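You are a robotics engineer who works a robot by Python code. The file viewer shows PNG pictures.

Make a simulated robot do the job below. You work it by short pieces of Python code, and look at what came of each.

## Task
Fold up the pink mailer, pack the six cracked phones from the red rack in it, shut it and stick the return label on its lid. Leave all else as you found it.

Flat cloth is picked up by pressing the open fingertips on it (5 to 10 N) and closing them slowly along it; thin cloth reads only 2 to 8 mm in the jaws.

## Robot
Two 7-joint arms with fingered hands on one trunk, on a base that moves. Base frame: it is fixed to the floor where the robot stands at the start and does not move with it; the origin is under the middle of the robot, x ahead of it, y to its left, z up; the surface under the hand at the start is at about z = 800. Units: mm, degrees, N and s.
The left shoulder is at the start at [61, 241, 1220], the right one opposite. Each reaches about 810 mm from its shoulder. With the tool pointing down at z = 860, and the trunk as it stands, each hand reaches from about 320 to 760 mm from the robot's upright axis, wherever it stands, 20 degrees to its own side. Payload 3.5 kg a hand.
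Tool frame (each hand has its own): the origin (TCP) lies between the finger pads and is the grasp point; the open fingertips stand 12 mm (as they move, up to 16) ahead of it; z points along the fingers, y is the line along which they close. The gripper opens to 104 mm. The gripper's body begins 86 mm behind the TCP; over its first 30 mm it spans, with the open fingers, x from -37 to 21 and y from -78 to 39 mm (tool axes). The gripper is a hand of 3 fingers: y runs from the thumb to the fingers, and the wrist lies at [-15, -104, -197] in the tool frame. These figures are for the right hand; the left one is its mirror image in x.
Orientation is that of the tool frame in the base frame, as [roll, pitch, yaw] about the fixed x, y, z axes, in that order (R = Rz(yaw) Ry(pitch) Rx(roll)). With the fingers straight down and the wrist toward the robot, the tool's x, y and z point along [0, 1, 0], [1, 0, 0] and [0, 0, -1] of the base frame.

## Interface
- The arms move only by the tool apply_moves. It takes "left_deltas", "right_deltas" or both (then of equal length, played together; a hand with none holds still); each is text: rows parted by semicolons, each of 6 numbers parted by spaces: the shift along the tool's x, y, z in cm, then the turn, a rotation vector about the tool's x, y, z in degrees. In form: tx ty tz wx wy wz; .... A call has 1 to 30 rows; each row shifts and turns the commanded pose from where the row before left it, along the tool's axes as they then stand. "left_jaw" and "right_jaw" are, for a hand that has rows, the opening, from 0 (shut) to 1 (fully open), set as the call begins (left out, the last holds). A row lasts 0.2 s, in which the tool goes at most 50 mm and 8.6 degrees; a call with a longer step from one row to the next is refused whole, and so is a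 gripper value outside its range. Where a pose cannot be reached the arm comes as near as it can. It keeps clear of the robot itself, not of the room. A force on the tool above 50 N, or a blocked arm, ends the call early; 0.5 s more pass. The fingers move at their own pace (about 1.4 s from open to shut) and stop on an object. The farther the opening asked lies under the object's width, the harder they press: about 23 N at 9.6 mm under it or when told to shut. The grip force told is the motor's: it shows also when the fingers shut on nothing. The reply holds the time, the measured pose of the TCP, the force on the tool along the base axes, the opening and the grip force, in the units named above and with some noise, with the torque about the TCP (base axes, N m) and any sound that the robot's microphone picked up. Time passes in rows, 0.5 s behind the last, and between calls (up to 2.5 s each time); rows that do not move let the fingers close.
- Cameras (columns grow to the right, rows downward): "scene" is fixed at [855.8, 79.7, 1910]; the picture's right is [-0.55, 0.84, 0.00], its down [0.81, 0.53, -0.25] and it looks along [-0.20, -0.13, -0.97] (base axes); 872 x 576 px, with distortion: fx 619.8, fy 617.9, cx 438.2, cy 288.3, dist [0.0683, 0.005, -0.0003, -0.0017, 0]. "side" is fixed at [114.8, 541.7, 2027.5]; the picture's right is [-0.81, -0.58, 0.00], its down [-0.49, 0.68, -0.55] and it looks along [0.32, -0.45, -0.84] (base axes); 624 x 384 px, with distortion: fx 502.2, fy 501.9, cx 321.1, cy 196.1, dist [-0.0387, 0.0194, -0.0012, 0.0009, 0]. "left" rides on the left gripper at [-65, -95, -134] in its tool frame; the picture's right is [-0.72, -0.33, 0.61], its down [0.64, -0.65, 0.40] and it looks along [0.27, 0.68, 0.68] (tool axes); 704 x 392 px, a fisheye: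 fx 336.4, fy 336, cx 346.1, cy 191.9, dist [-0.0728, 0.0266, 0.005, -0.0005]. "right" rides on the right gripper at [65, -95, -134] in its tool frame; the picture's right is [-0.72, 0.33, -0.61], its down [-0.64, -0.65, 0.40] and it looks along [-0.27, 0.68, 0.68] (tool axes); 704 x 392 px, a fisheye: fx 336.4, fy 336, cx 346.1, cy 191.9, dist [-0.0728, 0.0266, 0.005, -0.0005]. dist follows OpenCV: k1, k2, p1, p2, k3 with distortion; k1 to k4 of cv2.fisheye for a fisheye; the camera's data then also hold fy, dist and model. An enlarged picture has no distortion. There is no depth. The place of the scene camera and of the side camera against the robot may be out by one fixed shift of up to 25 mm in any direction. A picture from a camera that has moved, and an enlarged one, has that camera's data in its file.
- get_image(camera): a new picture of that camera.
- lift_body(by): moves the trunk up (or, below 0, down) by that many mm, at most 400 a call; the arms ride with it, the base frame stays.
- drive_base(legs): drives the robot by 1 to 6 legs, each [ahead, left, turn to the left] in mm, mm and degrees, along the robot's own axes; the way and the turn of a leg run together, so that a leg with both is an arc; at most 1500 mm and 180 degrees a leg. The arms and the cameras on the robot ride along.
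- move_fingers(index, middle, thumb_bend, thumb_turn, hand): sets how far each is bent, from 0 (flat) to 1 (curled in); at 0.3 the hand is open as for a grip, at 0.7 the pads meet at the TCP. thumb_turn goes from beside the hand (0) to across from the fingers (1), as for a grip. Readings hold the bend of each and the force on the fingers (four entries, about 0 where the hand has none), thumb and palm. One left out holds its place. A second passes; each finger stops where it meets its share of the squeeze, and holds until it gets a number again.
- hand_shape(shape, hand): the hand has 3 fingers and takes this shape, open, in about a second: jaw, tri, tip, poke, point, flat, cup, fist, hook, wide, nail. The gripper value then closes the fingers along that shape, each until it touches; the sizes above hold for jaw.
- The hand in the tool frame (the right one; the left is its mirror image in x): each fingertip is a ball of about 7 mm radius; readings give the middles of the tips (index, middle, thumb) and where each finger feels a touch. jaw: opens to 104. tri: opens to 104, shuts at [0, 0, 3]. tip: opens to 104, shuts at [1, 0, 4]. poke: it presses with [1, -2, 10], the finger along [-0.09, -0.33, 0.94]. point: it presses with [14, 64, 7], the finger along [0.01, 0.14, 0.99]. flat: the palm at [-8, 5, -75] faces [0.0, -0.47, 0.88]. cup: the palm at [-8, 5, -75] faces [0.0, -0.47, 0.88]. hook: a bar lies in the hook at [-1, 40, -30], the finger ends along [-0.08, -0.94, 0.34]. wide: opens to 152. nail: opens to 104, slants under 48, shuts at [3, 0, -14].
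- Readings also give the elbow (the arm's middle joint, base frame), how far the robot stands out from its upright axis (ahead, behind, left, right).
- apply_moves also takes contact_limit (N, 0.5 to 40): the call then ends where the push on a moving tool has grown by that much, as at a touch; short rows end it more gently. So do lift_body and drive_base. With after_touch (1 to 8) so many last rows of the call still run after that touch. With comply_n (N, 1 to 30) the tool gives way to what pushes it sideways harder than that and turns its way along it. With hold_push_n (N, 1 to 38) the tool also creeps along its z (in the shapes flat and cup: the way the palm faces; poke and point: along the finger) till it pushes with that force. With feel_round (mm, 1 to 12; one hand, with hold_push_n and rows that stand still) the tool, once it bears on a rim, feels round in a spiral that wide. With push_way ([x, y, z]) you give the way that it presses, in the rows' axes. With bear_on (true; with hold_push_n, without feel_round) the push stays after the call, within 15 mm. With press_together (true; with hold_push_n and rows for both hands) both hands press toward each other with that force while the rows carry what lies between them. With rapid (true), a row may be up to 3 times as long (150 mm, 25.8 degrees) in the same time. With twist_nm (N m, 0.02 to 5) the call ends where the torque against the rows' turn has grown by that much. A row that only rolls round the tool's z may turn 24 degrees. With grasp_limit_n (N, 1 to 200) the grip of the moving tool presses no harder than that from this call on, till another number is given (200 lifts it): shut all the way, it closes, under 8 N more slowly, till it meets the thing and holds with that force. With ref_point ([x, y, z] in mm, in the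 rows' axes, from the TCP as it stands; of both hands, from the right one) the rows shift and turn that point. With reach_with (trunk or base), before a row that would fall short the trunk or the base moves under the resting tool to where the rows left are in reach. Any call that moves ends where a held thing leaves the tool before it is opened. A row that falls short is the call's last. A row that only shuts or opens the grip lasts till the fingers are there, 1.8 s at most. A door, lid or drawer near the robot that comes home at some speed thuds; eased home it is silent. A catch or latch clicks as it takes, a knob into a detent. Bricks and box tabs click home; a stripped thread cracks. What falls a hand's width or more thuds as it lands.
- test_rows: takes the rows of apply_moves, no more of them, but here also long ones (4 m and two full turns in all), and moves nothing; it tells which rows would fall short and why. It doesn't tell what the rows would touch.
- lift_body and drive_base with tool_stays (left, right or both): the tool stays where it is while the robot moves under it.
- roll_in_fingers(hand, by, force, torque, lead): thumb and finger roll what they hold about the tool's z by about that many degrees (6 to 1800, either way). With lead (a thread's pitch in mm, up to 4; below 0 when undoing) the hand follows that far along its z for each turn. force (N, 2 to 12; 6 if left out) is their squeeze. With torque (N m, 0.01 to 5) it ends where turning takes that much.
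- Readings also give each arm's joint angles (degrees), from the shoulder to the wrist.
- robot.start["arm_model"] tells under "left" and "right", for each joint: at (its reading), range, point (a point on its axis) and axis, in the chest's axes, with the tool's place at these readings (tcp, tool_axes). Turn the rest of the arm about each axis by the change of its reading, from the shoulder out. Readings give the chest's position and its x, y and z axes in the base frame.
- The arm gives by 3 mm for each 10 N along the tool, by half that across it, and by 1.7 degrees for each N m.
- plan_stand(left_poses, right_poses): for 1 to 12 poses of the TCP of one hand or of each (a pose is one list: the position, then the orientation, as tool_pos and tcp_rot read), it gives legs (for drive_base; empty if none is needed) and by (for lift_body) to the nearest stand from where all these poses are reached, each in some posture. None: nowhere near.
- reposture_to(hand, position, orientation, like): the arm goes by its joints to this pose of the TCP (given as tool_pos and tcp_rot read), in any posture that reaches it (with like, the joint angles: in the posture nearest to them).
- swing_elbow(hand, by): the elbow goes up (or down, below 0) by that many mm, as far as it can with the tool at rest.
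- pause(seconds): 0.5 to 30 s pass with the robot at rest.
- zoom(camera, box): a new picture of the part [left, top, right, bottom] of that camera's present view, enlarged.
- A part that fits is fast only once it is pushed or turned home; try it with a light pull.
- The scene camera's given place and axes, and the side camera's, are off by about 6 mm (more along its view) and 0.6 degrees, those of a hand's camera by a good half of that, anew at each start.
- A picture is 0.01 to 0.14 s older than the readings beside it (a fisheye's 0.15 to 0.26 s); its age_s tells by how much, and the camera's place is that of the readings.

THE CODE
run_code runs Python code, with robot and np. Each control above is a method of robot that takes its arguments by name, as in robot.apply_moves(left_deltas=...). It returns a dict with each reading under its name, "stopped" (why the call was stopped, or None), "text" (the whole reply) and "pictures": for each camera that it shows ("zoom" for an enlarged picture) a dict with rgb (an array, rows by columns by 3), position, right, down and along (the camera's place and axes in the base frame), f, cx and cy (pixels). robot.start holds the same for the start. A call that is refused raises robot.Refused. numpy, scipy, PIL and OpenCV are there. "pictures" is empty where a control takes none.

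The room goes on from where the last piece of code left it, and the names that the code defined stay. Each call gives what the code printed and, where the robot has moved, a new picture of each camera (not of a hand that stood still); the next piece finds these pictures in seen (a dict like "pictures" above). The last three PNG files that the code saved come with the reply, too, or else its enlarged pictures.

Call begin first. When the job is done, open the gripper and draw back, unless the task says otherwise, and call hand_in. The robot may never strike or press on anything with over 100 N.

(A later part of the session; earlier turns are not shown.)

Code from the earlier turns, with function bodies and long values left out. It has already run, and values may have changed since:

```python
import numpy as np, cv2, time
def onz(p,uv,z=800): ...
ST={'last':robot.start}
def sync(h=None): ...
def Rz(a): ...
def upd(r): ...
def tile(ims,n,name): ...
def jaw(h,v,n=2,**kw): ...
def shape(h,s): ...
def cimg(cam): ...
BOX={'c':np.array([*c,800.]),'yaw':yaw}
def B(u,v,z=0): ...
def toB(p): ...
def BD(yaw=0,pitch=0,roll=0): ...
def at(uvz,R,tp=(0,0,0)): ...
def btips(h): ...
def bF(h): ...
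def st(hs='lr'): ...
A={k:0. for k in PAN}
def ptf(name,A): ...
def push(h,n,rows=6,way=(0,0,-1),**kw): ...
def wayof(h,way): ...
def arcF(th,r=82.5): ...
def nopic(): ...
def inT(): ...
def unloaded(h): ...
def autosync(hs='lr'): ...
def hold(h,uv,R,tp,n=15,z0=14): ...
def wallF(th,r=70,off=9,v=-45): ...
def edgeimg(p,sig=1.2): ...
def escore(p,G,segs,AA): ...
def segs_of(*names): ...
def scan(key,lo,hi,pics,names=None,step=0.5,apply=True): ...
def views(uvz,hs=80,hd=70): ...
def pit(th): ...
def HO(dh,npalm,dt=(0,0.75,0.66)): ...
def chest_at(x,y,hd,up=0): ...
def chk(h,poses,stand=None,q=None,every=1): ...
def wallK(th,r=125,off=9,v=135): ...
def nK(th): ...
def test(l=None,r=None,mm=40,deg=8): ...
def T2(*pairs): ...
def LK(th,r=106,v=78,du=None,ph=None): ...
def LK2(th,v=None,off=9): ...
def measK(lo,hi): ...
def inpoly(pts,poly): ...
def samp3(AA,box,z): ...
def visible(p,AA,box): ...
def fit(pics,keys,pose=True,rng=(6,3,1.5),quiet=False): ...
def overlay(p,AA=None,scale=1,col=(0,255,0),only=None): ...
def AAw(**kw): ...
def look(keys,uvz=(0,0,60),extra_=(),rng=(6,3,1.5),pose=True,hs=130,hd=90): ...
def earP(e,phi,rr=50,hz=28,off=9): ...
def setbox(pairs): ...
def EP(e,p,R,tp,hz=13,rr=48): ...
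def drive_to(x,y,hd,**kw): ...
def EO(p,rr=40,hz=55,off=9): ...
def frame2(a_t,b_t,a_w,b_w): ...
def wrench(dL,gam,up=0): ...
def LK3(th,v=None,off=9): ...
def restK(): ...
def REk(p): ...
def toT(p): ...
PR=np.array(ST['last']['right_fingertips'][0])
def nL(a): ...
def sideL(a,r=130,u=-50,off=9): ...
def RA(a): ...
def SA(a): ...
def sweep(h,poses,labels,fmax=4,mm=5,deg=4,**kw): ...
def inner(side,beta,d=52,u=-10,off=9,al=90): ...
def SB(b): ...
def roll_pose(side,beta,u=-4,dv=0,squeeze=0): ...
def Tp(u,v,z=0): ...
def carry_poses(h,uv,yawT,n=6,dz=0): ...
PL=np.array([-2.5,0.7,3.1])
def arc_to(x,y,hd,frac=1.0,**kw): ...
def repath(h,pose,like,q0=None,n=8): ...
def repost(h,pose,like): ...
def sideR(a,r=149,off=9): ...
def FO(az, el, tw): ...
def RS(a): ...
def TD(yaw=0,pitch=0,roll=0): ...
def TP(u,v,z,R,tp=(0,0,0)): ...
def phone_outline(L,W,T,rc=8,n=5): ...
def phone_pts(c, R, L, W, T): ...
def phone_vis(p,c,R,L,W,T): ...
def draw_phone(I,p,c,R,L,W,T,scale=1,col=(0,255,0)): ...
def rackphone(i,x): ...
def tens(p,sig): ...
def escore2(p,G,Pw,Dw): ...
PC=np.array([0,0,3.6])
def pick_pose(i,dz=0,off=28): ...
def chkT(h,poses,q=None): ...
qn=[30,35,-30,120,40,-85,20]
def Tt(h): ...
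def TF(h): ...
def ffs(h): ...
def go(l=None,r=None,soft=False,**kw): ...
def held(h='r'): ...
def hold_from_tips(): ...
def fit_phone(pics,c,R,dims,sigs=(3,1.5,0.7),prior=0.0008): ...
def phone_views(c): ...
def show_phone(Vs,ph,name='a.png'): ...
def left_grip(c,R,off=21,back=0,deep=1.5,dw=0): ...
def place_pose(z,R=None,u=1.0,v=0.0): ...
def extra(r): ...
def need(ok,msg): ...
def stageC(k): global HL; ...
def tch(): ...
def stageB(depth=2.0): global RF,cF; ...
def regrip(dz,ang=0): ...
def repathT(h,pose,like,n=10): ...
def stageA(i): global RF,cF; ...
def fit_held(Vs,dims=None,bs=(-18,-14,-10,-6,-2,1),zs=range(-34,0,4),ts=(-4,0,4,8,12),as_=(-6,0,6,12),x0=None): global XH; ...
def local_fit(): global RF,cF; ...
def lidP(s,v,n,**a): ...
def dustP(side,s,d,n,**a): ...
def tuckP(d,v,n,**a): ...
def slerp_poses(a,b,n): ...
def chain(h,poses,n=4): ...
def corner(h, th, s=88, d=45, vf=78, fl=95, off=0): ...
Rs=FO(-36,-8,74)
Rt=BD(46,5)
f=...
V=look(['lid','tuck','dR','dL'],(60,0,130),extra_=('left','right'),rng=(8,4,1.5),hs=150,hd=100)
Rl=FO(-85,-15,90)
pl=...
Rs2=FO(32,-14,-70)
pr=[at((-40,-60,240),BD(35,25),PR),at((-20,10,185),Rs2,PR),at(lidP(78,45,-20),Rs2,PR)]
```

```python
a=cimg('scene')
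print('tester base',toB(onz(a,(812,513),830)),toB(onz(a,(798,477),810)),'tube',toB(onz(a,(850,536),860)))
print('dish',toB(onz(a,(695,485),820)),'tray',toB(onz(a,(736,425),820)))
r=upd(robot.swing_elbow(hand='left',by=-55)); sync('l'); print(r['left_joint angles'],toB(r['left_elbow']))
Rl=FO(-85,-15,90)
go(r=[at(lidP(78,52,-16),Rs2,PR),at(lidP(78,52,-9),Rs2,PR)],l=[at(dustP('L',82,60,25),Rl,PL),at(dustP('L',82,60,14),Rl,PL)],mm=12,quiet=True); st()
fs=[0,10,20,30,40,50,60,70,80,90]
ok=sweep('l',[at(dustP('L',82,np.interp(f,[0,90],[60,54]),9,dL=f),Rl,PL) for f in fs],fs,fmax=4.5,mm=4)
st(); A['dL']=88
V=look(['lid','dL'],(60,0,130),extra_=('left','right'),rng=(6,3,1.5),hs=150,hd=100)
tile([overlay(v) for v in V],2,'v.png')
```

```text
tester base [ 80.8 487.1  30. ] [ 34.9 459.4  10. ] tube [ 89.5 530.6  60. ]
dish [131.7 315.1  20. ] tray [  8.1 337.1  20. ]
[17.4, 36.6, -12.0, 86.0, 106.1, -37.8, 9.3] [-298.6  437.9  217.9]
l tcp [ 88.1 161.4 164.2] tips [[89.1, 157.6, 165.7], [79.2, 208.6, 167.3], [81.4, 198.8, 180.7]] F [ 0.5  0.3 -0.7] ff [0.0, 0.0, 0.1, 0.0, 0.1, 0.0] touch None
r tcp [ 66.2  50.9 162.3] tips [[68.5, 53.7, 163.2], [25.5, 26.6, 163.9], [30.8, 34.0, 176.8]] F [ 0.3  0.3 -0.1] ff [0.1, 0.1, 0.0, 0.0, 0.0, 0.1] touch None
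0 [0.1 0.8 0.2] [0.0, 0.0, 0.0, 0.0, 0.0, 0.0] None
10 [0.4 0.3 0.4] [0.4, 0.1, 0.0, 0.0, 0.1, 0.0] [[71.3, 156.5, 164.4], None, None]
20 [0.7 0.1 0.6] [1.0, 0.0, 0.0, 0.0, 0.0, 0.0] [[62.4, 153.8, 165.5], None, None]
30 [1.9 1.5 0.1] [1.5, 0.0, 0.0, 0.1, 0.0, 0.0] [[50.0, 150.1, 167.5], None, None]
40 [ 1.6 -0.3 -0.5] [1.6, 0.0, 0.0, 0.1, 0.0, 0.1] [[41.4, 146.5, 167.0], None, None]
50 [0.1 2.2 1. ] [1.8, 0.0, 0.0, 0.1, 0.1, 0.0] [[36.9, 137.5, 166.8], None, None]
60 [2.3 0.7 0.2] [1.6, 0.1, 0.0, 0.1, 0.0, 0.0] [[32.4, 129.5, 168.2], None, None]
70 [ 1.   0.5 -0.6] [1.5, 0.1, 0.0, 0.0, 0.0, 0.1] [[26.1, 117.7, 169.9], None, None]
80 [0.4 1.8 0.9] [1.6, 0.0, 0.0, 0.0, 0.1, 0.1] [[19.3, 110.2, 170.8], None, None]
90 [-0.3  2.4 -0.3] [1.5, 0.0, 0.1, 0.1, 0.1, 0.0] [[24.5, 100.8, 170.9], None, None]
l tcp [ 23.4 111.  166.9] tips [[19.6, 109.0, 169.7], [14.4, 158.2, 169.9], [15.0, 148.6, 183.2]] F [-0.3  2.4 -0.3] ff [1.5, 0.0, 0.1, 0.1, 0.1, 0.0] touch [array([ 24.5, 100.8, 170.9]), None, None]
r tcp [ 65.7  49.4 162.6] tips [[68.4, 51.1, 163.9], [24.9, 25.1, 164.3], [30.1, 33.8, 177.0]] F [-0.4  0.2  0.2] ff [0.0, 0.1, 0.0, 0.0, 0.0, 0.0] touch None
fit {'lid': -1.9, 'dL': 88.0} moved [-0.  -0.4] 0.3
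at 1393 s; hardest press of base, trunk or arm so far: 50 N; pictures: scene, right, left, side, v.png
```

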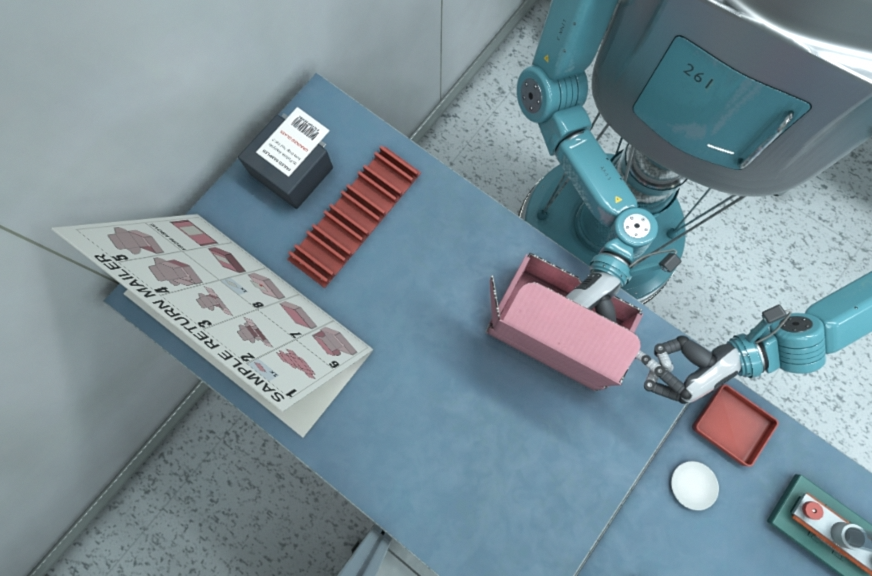

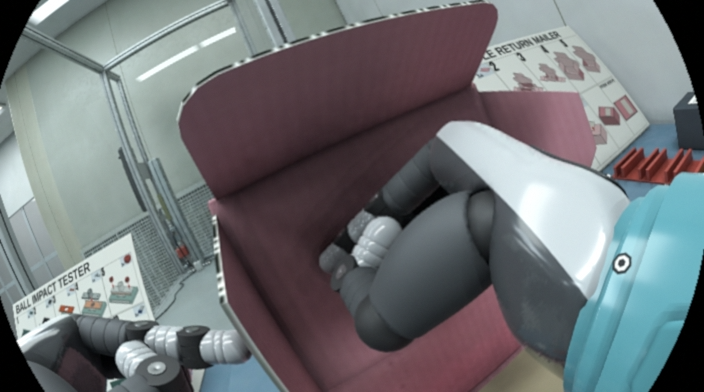

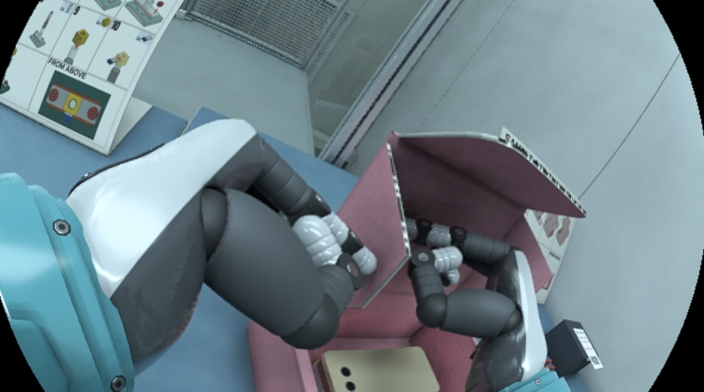

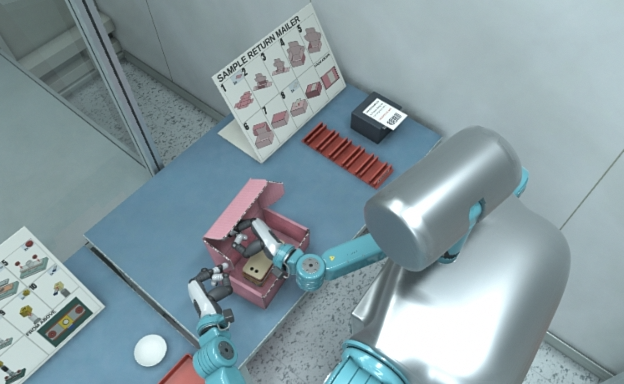

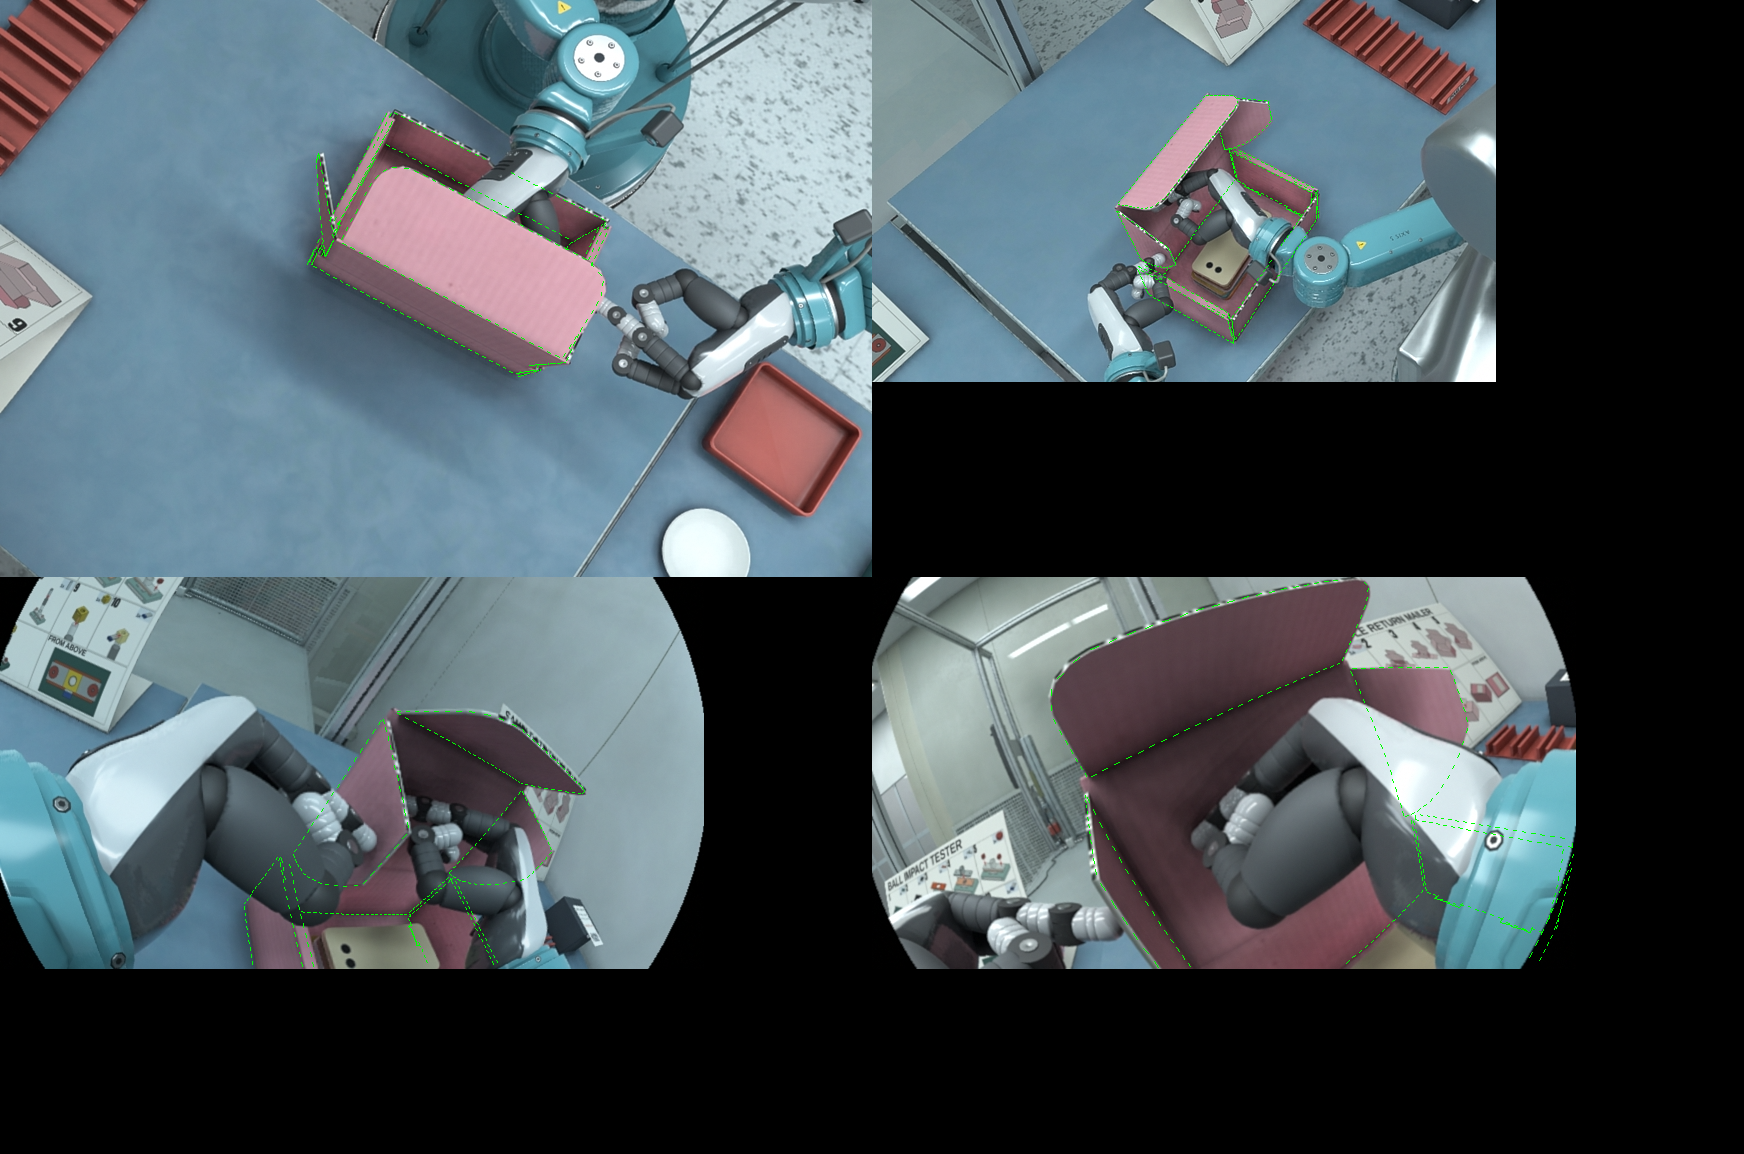

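```python
def corner(h,th,s=103,d=33,vf=84,fl=96,tilt=15,gap=0,out=0):
    sg=1 if h=='l' else -1; S='L' if h=='l' else 'R'
    a={'lid':th,'d'+S:fl}
    f=lidP(s,sg*vf,9+gap,**a); t=dustP(S,s,d,9,**a)
    sdir=lidP(s+1,0,0,**a)-lidP(s,0,0,**a)
    y=(f-t)/np.linalg.norm(f-t); x=-sg*sdir; x=x-y*(x@y); x/=np.linalg.norm(x); z=np.cross(x,y)
    z=z*np.cos(np.radians(tilt))-sdir*np.sin(np.radians(tilt)); z-=y*(z@y); z/=np.linalg.norm(z); x=np.cross(y,z)
    R=Rz(BOX['yaw'])@np.stack([x,y,z],1)
    return at((f+t)/2+np.array([0,sg*out,0]),R,PC),(np.linalg.norm(f-t)-14)/104
print(corner('r',0)[1],corner('r',0,gap=10)[1])
chk('r',[corner('r',th)[0] for th in (0,25,50,66)],q=qn)
pr=[at((-15,0,180),Rs2,PR),at((-40,-90,235),BD(35,25),PR),at((0,-200,250),BD(60,20),PR)]
for ps in pr:
    r=go(r=ps,quiet=True,mm=25); print(r['right_joint angles'],np.round(toB(r['right_elbow'])),extra(r))
shape('r','jaw'); jaw('r',0.45,6); sync('r')
chk('r',chain('r',[corner('r',0,gap=10,out=85)[0],corner('r',0,gap=10,out=35)[0]]),every=1)
st()
```

```text
0.31530484753861554 0.40458938670391237
r [ 66 -97 188] err 0 0 q [ 44   9  -1  54  85 -86  -3] elbow [-224 -269  239] wrist [  52 -317  225]
r [ 23 -97 176] err 0 0 q [ 30   8   4  72  89 -84 -23] elbow [-280 -261  195] wrist [  -6 -317  203]
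r [-11 -97 146] err 0 0 q [ 22   5   9  76  94 -86 -52] elbow [-319 -246  173] wrist [ -49 -317  158]
r [-25 -97 120] err 0 0 q [ 20   4  11  72  98 -90 -74] elbow [-330 -239  169] wrist [ -65 -317  122]
[12.3, 16.2, -62.2, 111.3, -71.5, -63.5, 144.8] [-387. -267.  155.] []
[68.9, 59.9, -79.6, 137.8, 24.2, -45.9, 56.6] [-289. -463.  379.] []
[85.6, 68.3, -87.2, 106.7, 122.2, -37.1, -46.4] [-316. -486.  426.] []
r [  18 -198  236] err 0 0 q [ 80  62 -85  93 136 -43 -44] elbow [-287 -471  411] wrist [ -28 -371  370]
r [  36 -193  220] err 0 0 q [ 75  54 -83  78 147 -50 -40] elbow [-261 -450  388] wrist [   5 -387  327]
r [  54 -187  204] err 0 0 q [ 71  47 -82  63 157 -58 -34] elbow [-238 -423  362] wrist [  28 -397  278]
r [  71 -182  188] err 0 0 q [ 66  38 -80  46 164 -66 -25] elbow [-218 -388  333] wrist [  40 -400  226]
r [  71 -169  188] err 0 0 q [ 66  38 -80  49 164 -63 -24] elbow [-218 -388  332] wrist [  40 -388  226]
r [  71 -157  188] err 0 0 q [ 66  38 -80  51 164 -61 -24] elbow [-218 -387  331] wrist [  40 -375  226]
r [  71 -144  188] err 0 0 q [ 66  38 -80  53 164 -59 -23] elbow [-218 -386  331] wrist [  40 -363  226]
r [  71 -132  188] err 0 0 q [ 66  37 -80  55 163 -56 -23] elbow [-217 -385  330] wrist [  40 -350  226]
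l tcp [ 22.6 111.2 166.2] tips [[26.5, 106.6, 167.1], [13.9, 158.4, 169.2], [16.7, 149.1, 181.9]] F [-0.2  1.  -0. ] ff [1.2, 0.0, 0.0, 0.0, 0.0, 0.1] touch [array([ 30.4,  98.9, 166.4]), None, None]
r tcp [   0.7 -203.7  251.9] tips [[10.4, -174.7, 257.9], [25.5, -183.3, 259.0], [-13.3, -228.5, 238.4]] F [-0.2  0.  -0.1] ff [0.0, 0.1, 0.1, 0.0, 0.0, 0.1] touch None
at 1403 s; hardest press of base, trunk or arm so far: 50 N; pictures: scene, right, side
```

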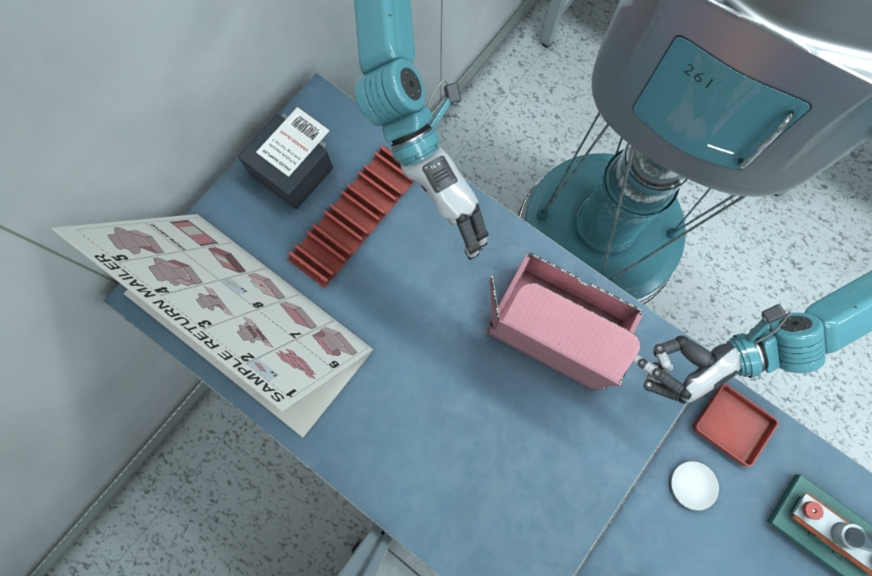

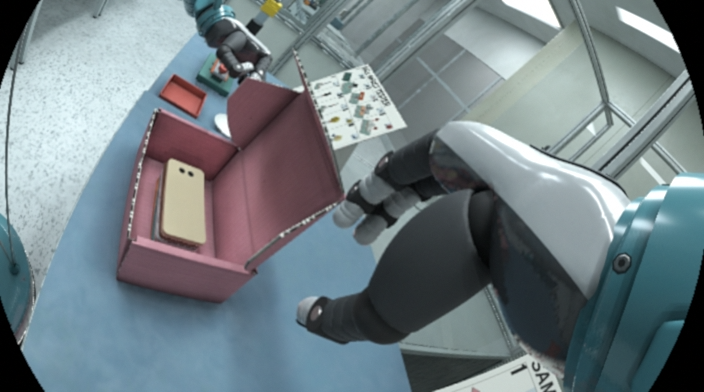

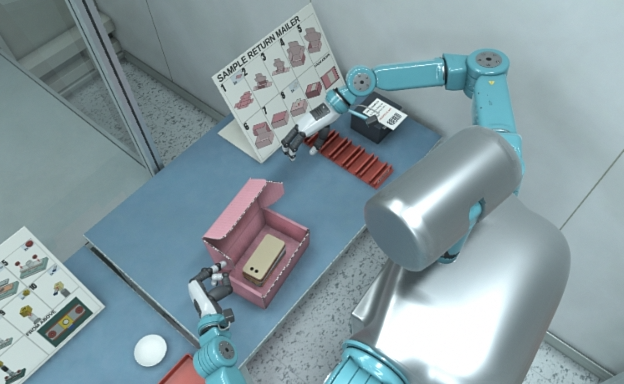

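```python
r=upd(robot.swing_elbow(hand='right',by=-200)); sync('r'); print(r['right_joint angles'],toB(r['right_elbow']))
ps=corner('r',0,gap=10,out=80)[0]
need(test(r=ps),'reach')
r=go(r=ps,rj=0.41,mm=20,quiet=True); print(r['right_joint angles'],toB(r['right_elbow']))
V=look(['lid','dL','dR','tuck'],(60,0,130),extra_=('left','right'),rng=(3,1.5),hs=150,hd=100)
st()
print(np.round(dustP('R',103,33,9),1),np.round(dustP('R',103,33,9,dR=96),1),np.round(lidP(103,-84,9),1))
tile([overlay(v) for v in V],2,'v.png')
```

```text
[33.4, 28.2, 0.3, 106.7, 77.0, -90.5, -36.7] [-291.9 -357.7  231.8]
['every row is in reach']
[47.1, 15.6, 3.5, 47.0, 86.6, -90.5, -6.3] [-224.1 -304.   253.5]
fit {'lid': -1.9, 'dL': 89.1, 'dR': 55.0, 'tuck': 61.0} moved [-0.4  0. ] 0.0
l tcp [ 23.1 111.1 166. ] tips [[18.0, 109.0, 168.1], [14.4, 158.3, 169.0], [17.2, 148.9, 181.7]] F [ 1.1  0.5 -0.2] ff [0.7, 0.0, 0.0, 0.0, 0.0, 0.1] touch [array([ 22.3, 101.1, 169.7]), None, None]
r tcp [  70.9 -177.5  189.9] tips [[96.2, -161.9, 193.5], [96.1, -166.6, 177.3], [43.2, -184.6, 190.3]] F [-0.3  0.1 -0.6] ff [0.1, 0.0, 0.0, 0.1, 0.0, 0.0] touch None
[  58.9 -123.8  188.2] [  47.1 -103.   189.1] [ 89.7 -84.  185.8]
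at 1408 s; hardest press of base, trunk or arm so far: 50 N; pictures: scene, right, side, v.png
```

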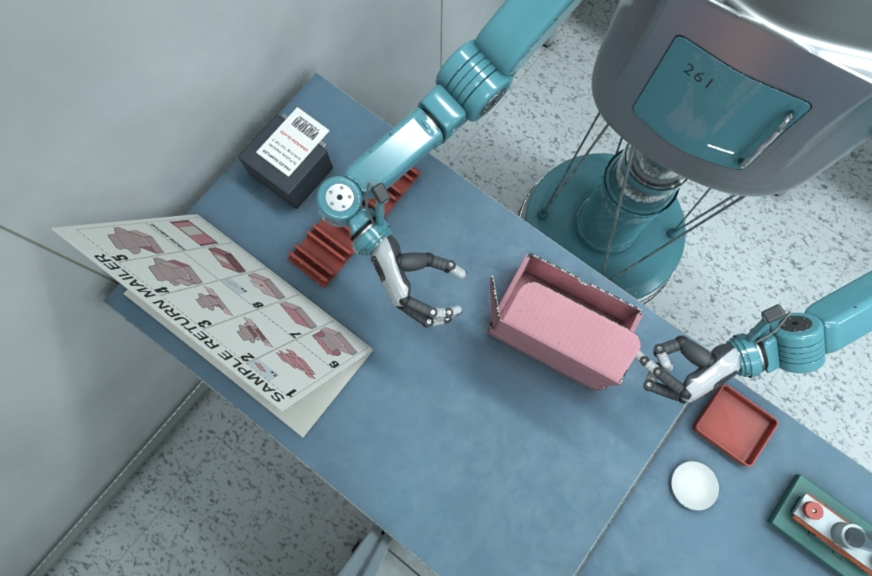

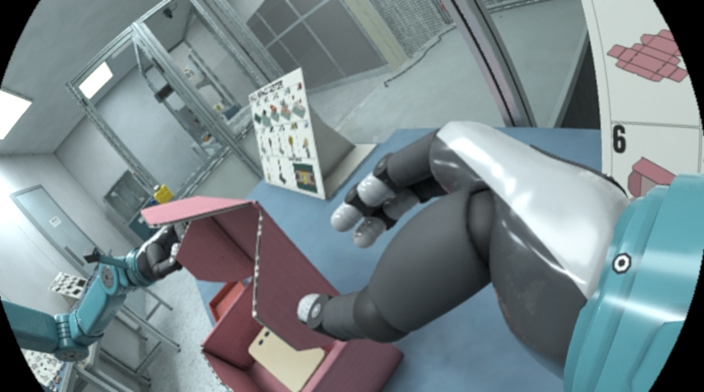

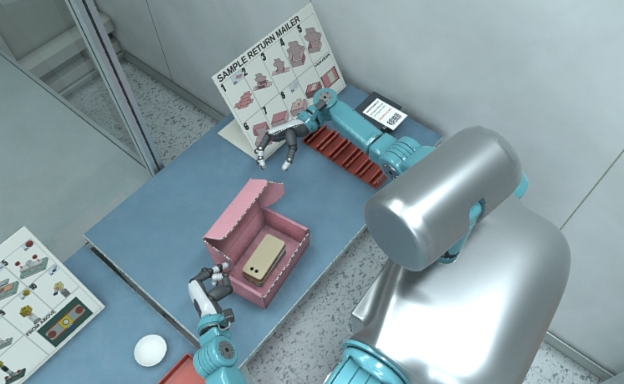

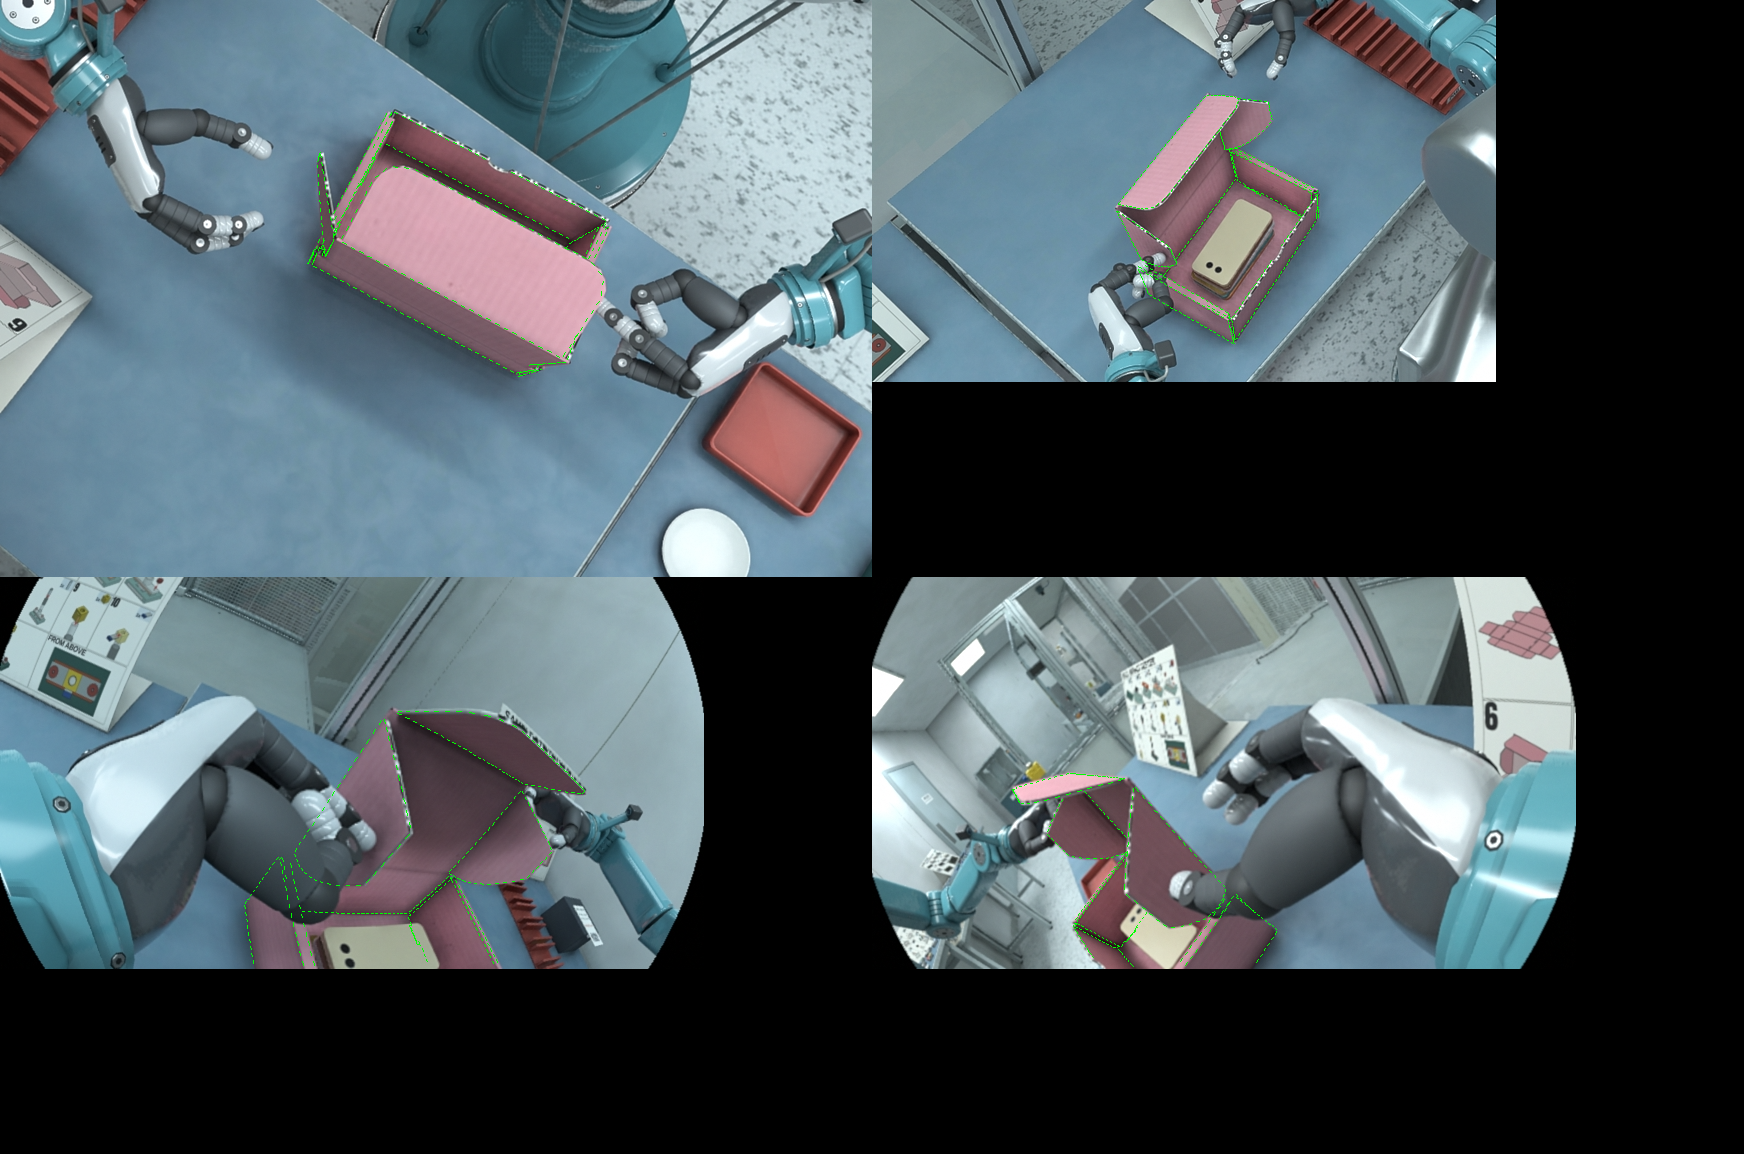

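```python
th0=-2
def cshift(th,fl,extra_n=0,**kw):
    (p,R),op=corner('r',th,**kw); d=kw.get('d',33); s=kw.get('s',103)
    dv=dustP('R',s,d,9+extra_n,lid=th,dR=fl)-dustP('R',s,d,9,lid=th,dR=kw.get('fl',96))
    return (p+Rz(BOX['yaw'])@dv,R)
go(r=cshift(th0,55,16,gap=2),rj=0.335,mm=10,quiet=True); st('r')
fs=[55,65,75,85,92,96]
ok=sweep('r',[cshift(th0,f,gap=2) for f in fs],fs,fmax=5,mm=4); st()
A['dR']=93
V=look(['lid','dL','dR','tuck'],(60,0,130),extra_=('left','right'),rng=(4,1.5),hs=150,hd=100)
tile([overlay(v) for v in V],2,'v.png')
```

```text
r tcp [  91.8 -131.6  187.3] tips [[113.4, -116.6, 190.7], [113.3, -122.6, 175.0], [67.7, -138.7, 188.2]] F [-0.  -0.2 -0.8] ff [0.0, 0.0, 0.1, 0.0, 0.0, 0.0] touch None
55 [ 0.2 -0.1 -0.1] [0.0, 0.0, 0.0, 0.0, 0.6, 0.0] [None, None, [52.3, -115.5, 192.9]]
65 [ 0.1 -0.8 -0.5] [0.1, 0.0, 0.0, 0.1, 0.8, 0.0] [None, None, [46.4, -114.7, 189.0]]
75 [ 1.4 -1.1 -0.6] [0.0, 0.2, 0.0, 0.1, 1.3, 0.0] [None, None, [43.5, -110.5, 191.0]]
85 [ 0.8 -1.6  0.4] [0.0, 0.0, 0.1, 0.1, 1.8, 0.0] [None, None, [39.1, -103.8, 189.0]]
92 [ 1.2 -1.8 -0.9] [0.1, 0.1, 0.0, 0.0, 1.9, 0.1] [None, None, [40.1, -101.2, 189.9]]
96 [ 1.4 -1.8 -0.1] [0.0, 0.0, 0.1, 0.0, 1.8, 0.0] [None, None, [41.1, -99.0, 188.8]]
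l tcp [ 23.4 110.9 165.9] tips [[24.0, 108.4, 166.6], [14.6, 158.2, 168.9], [17.5, 148.8, 181.6]] F [-0.4  1.3  0.2] ff [0.9, 0.0, 0.0, 0.0, 0.0, 0.1] touch [array([ 28.5,  99.4, 167.9]), None, None]
r tcp [ 69.9 -98.8 186.9] tips [[91.3, -83.7, 190.2], [91.3, -89.8, 174.6], [45.0, -106.1, 187.9]] F [ 1.4 -1.8 -0.1] ff [0.0, 0.0, 0.1, 0.0, 1.8, 0.0] touch [None, None, array([ 41.1, -99. , 188.8])]
fit {'lid': 0.5, 'dL': 89.1, 'dR': 94.4, 'tuck': 61.6} moved [-1.6  0.1] 0.0
at 1416 s; hardest press of base, trunk or arm so far: 50 N; pictures: scene, right, side, v.png
```

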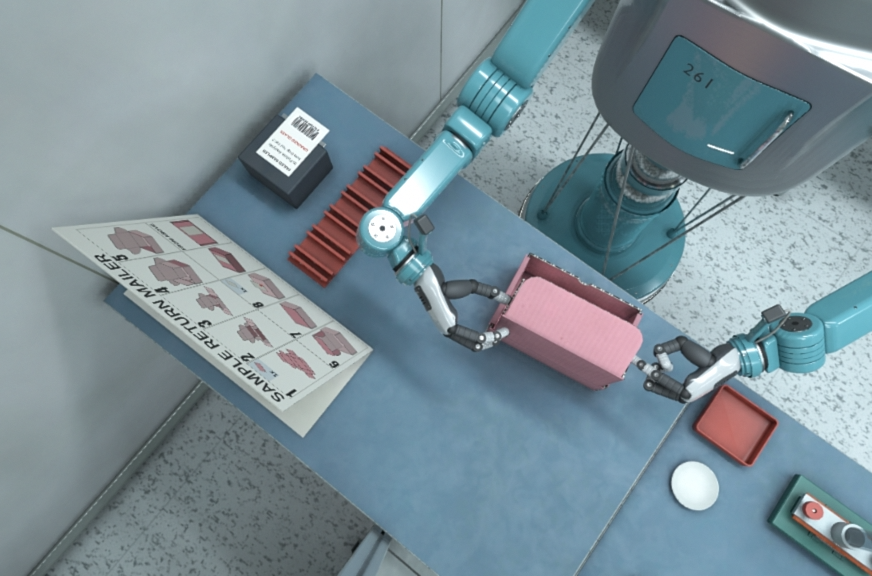

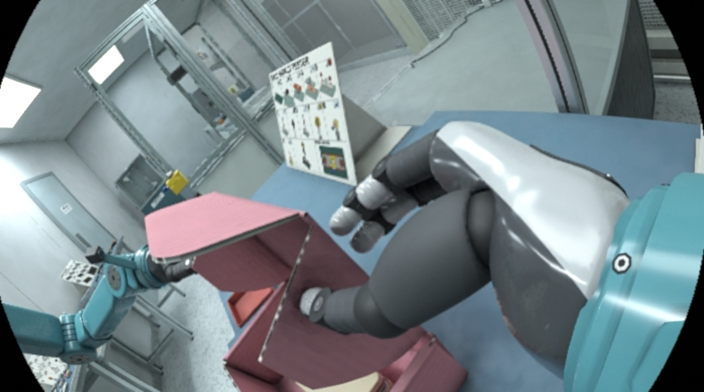

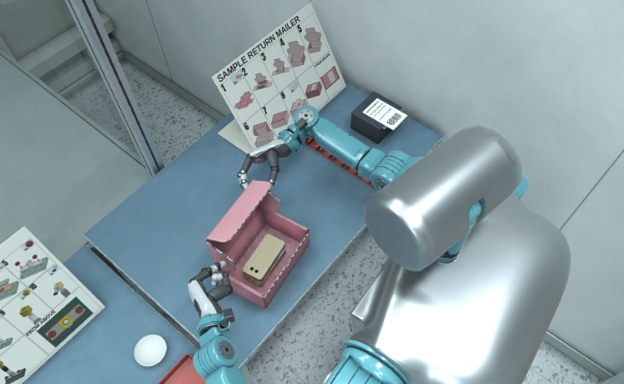

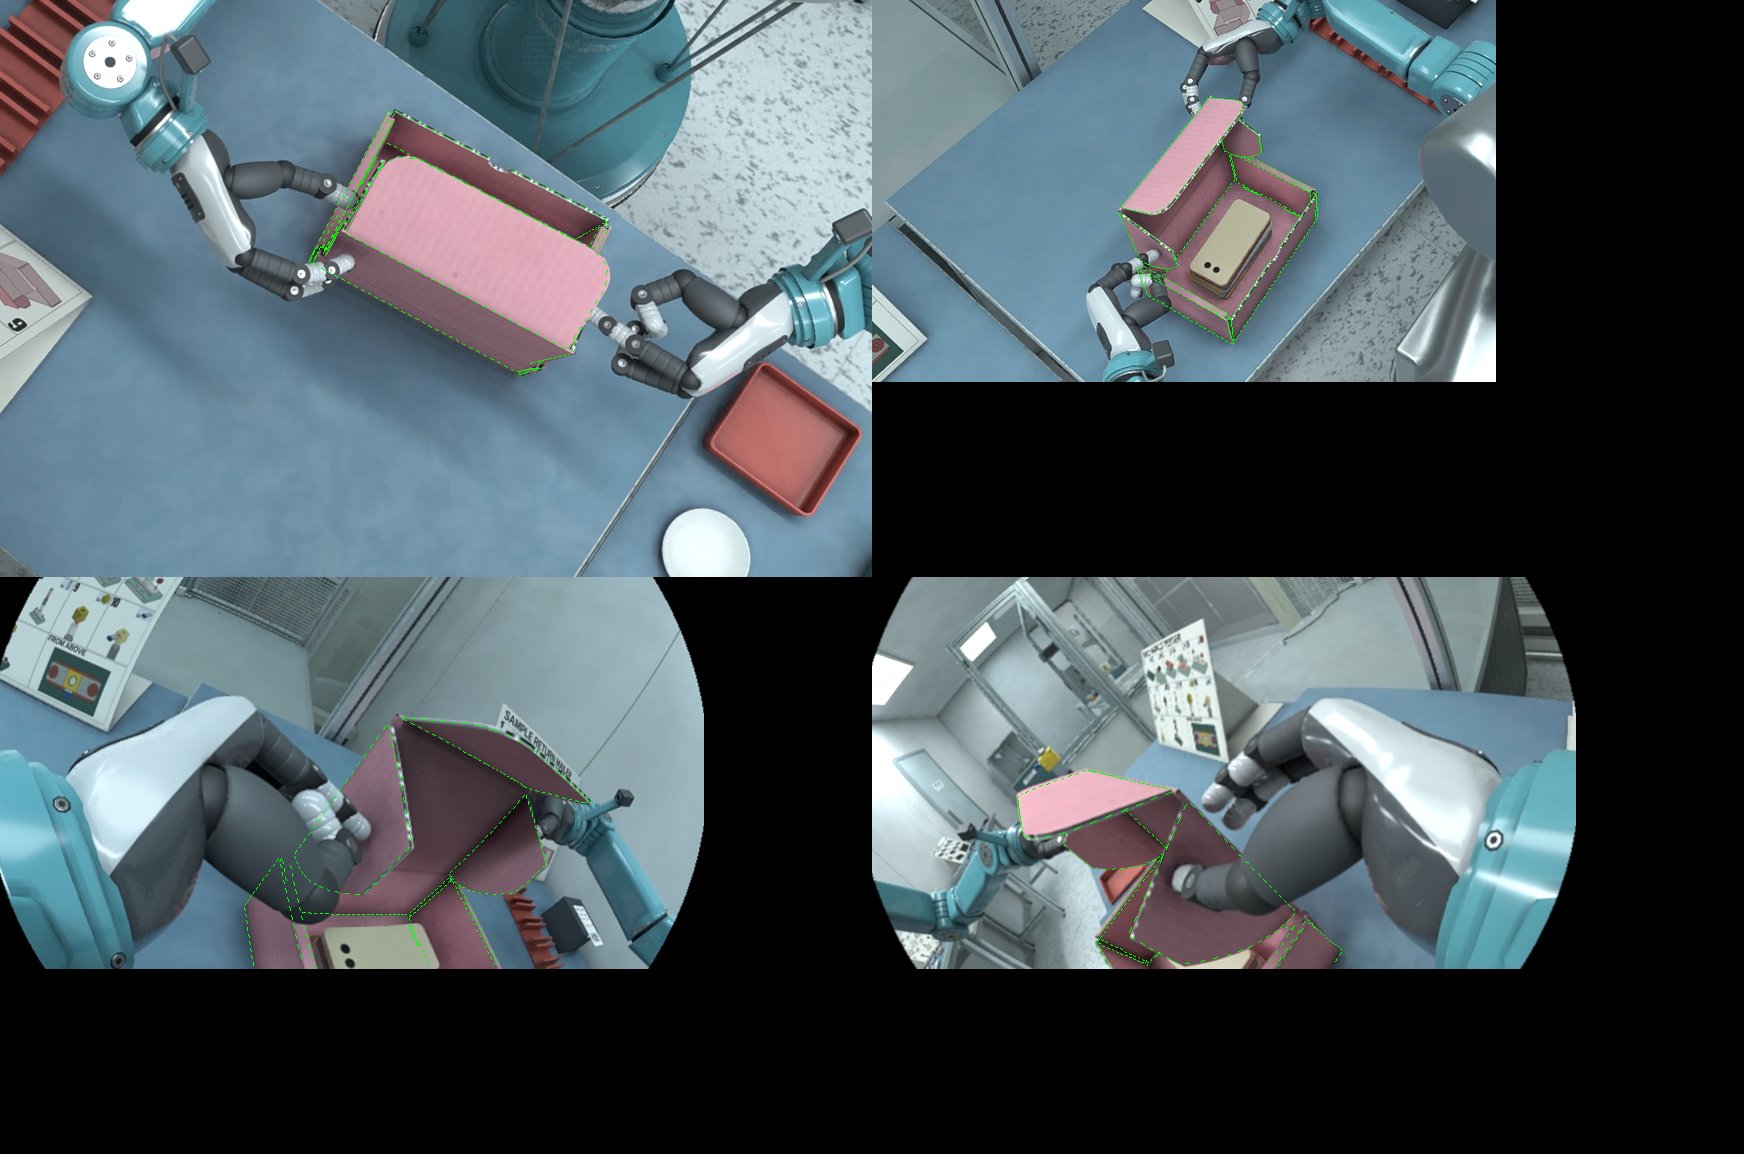

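```python
BOX['c']=B(0.8,0,0); 
def both(th,fl=95,fr=96):
    return at(dustP('L',83,54,9,lid=th,dL=fl),Rl,PL),cshift(th,fr,gap=0)
l_,r_=both(0); go(l=l_,r=r_,mm=3,quiet=True)
for th in [5,10,15,20,24,28,32]:
    l_,r_=both(th); go(l=l_,r=r_,mm=4,deg=2,quiet=True)
    fl_,fr_=ST['last']['left_finger forces'],ST['last']['right_finger forces']
    print(th,'L',bF('l'),fl_,'R',bF('r'),fr_)
    if max(fl_+fr_)>5: break
A['lid']=th; A['dL']=94
V=look(['lid','dL','dR','tuck'],(30,0,120),extra_=('left','right'),rng=(4,1.5),hs=130,hd=90)
tile([overlay(v) for v in V],2,'v.png')
```

```text
5 L [-0.3 -0.2 -0.3] [0.6, 0.0, 0.0, 0.1, 0.0, 0.1] R [ 0.7 -2.  -0.1] [0.2, 0.1, 0.1, 0.0, 1.5, 0.1]
10 L [ 0.5  0.7 -0.8] [0.7, 0.0, 0.0, 0.0, 0.0, 0.0] R [ 1.2 -0.6  0.8] [1.1, 0.0, 0.0, 0.0, 1.4, 0.1]
15 L [-0.6 -0.   0.1] [0.7, 0.1, 0.1, 0.0, 0.0, 0.1] R [ 2.3 -0.7  0.8] [2.4, 0.1, 0.1, 0.0, 1.4, 0.1]
20 L [ 0.3  0.7 -0.4] [0.7, 0.1, 0.0, 0.0, 0.0, 0.0] R [ 1.3 -0.4  1.1] [1.1, 0.1, 0.0, 0.0, 1.0, 0.0]
24 L [0.9 0.3 0.2] [0.6, 0.1, 0.0, 0.1, 0.0, 0.0] R [ 0.4 -1.9  2.2] [1.7, 0.0, 0.0, 0.0, 1.0, 0.0]
28 L [-0.6  1.2 -0.3] [0.7, 0.1, 0.0, 0.0, 0.0, 0.1] R [ 1.9 -0.9  1. ] [1.9, 0.1, 0.0, 0.0, 0.8, 0.1]
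32 L [-0.2  1.8  0.3] [0.9, 0.0, 0.1, 0.0, 0.1, 0.0] R [ 1.1 -1.7  1.4] [2.0, 0.0, 0.2, 0.1, 0.9, 0.0]
fit {'lid': 31.0, 'dL': 96.1, 'dR': 88.0, 'tuck': 54.6} moved [-1.6  0.1] 0.1
at 1424 s; hardest press of base, trunk or arm so far: 50 N; pictures: scene, right, left, side, v.png
```

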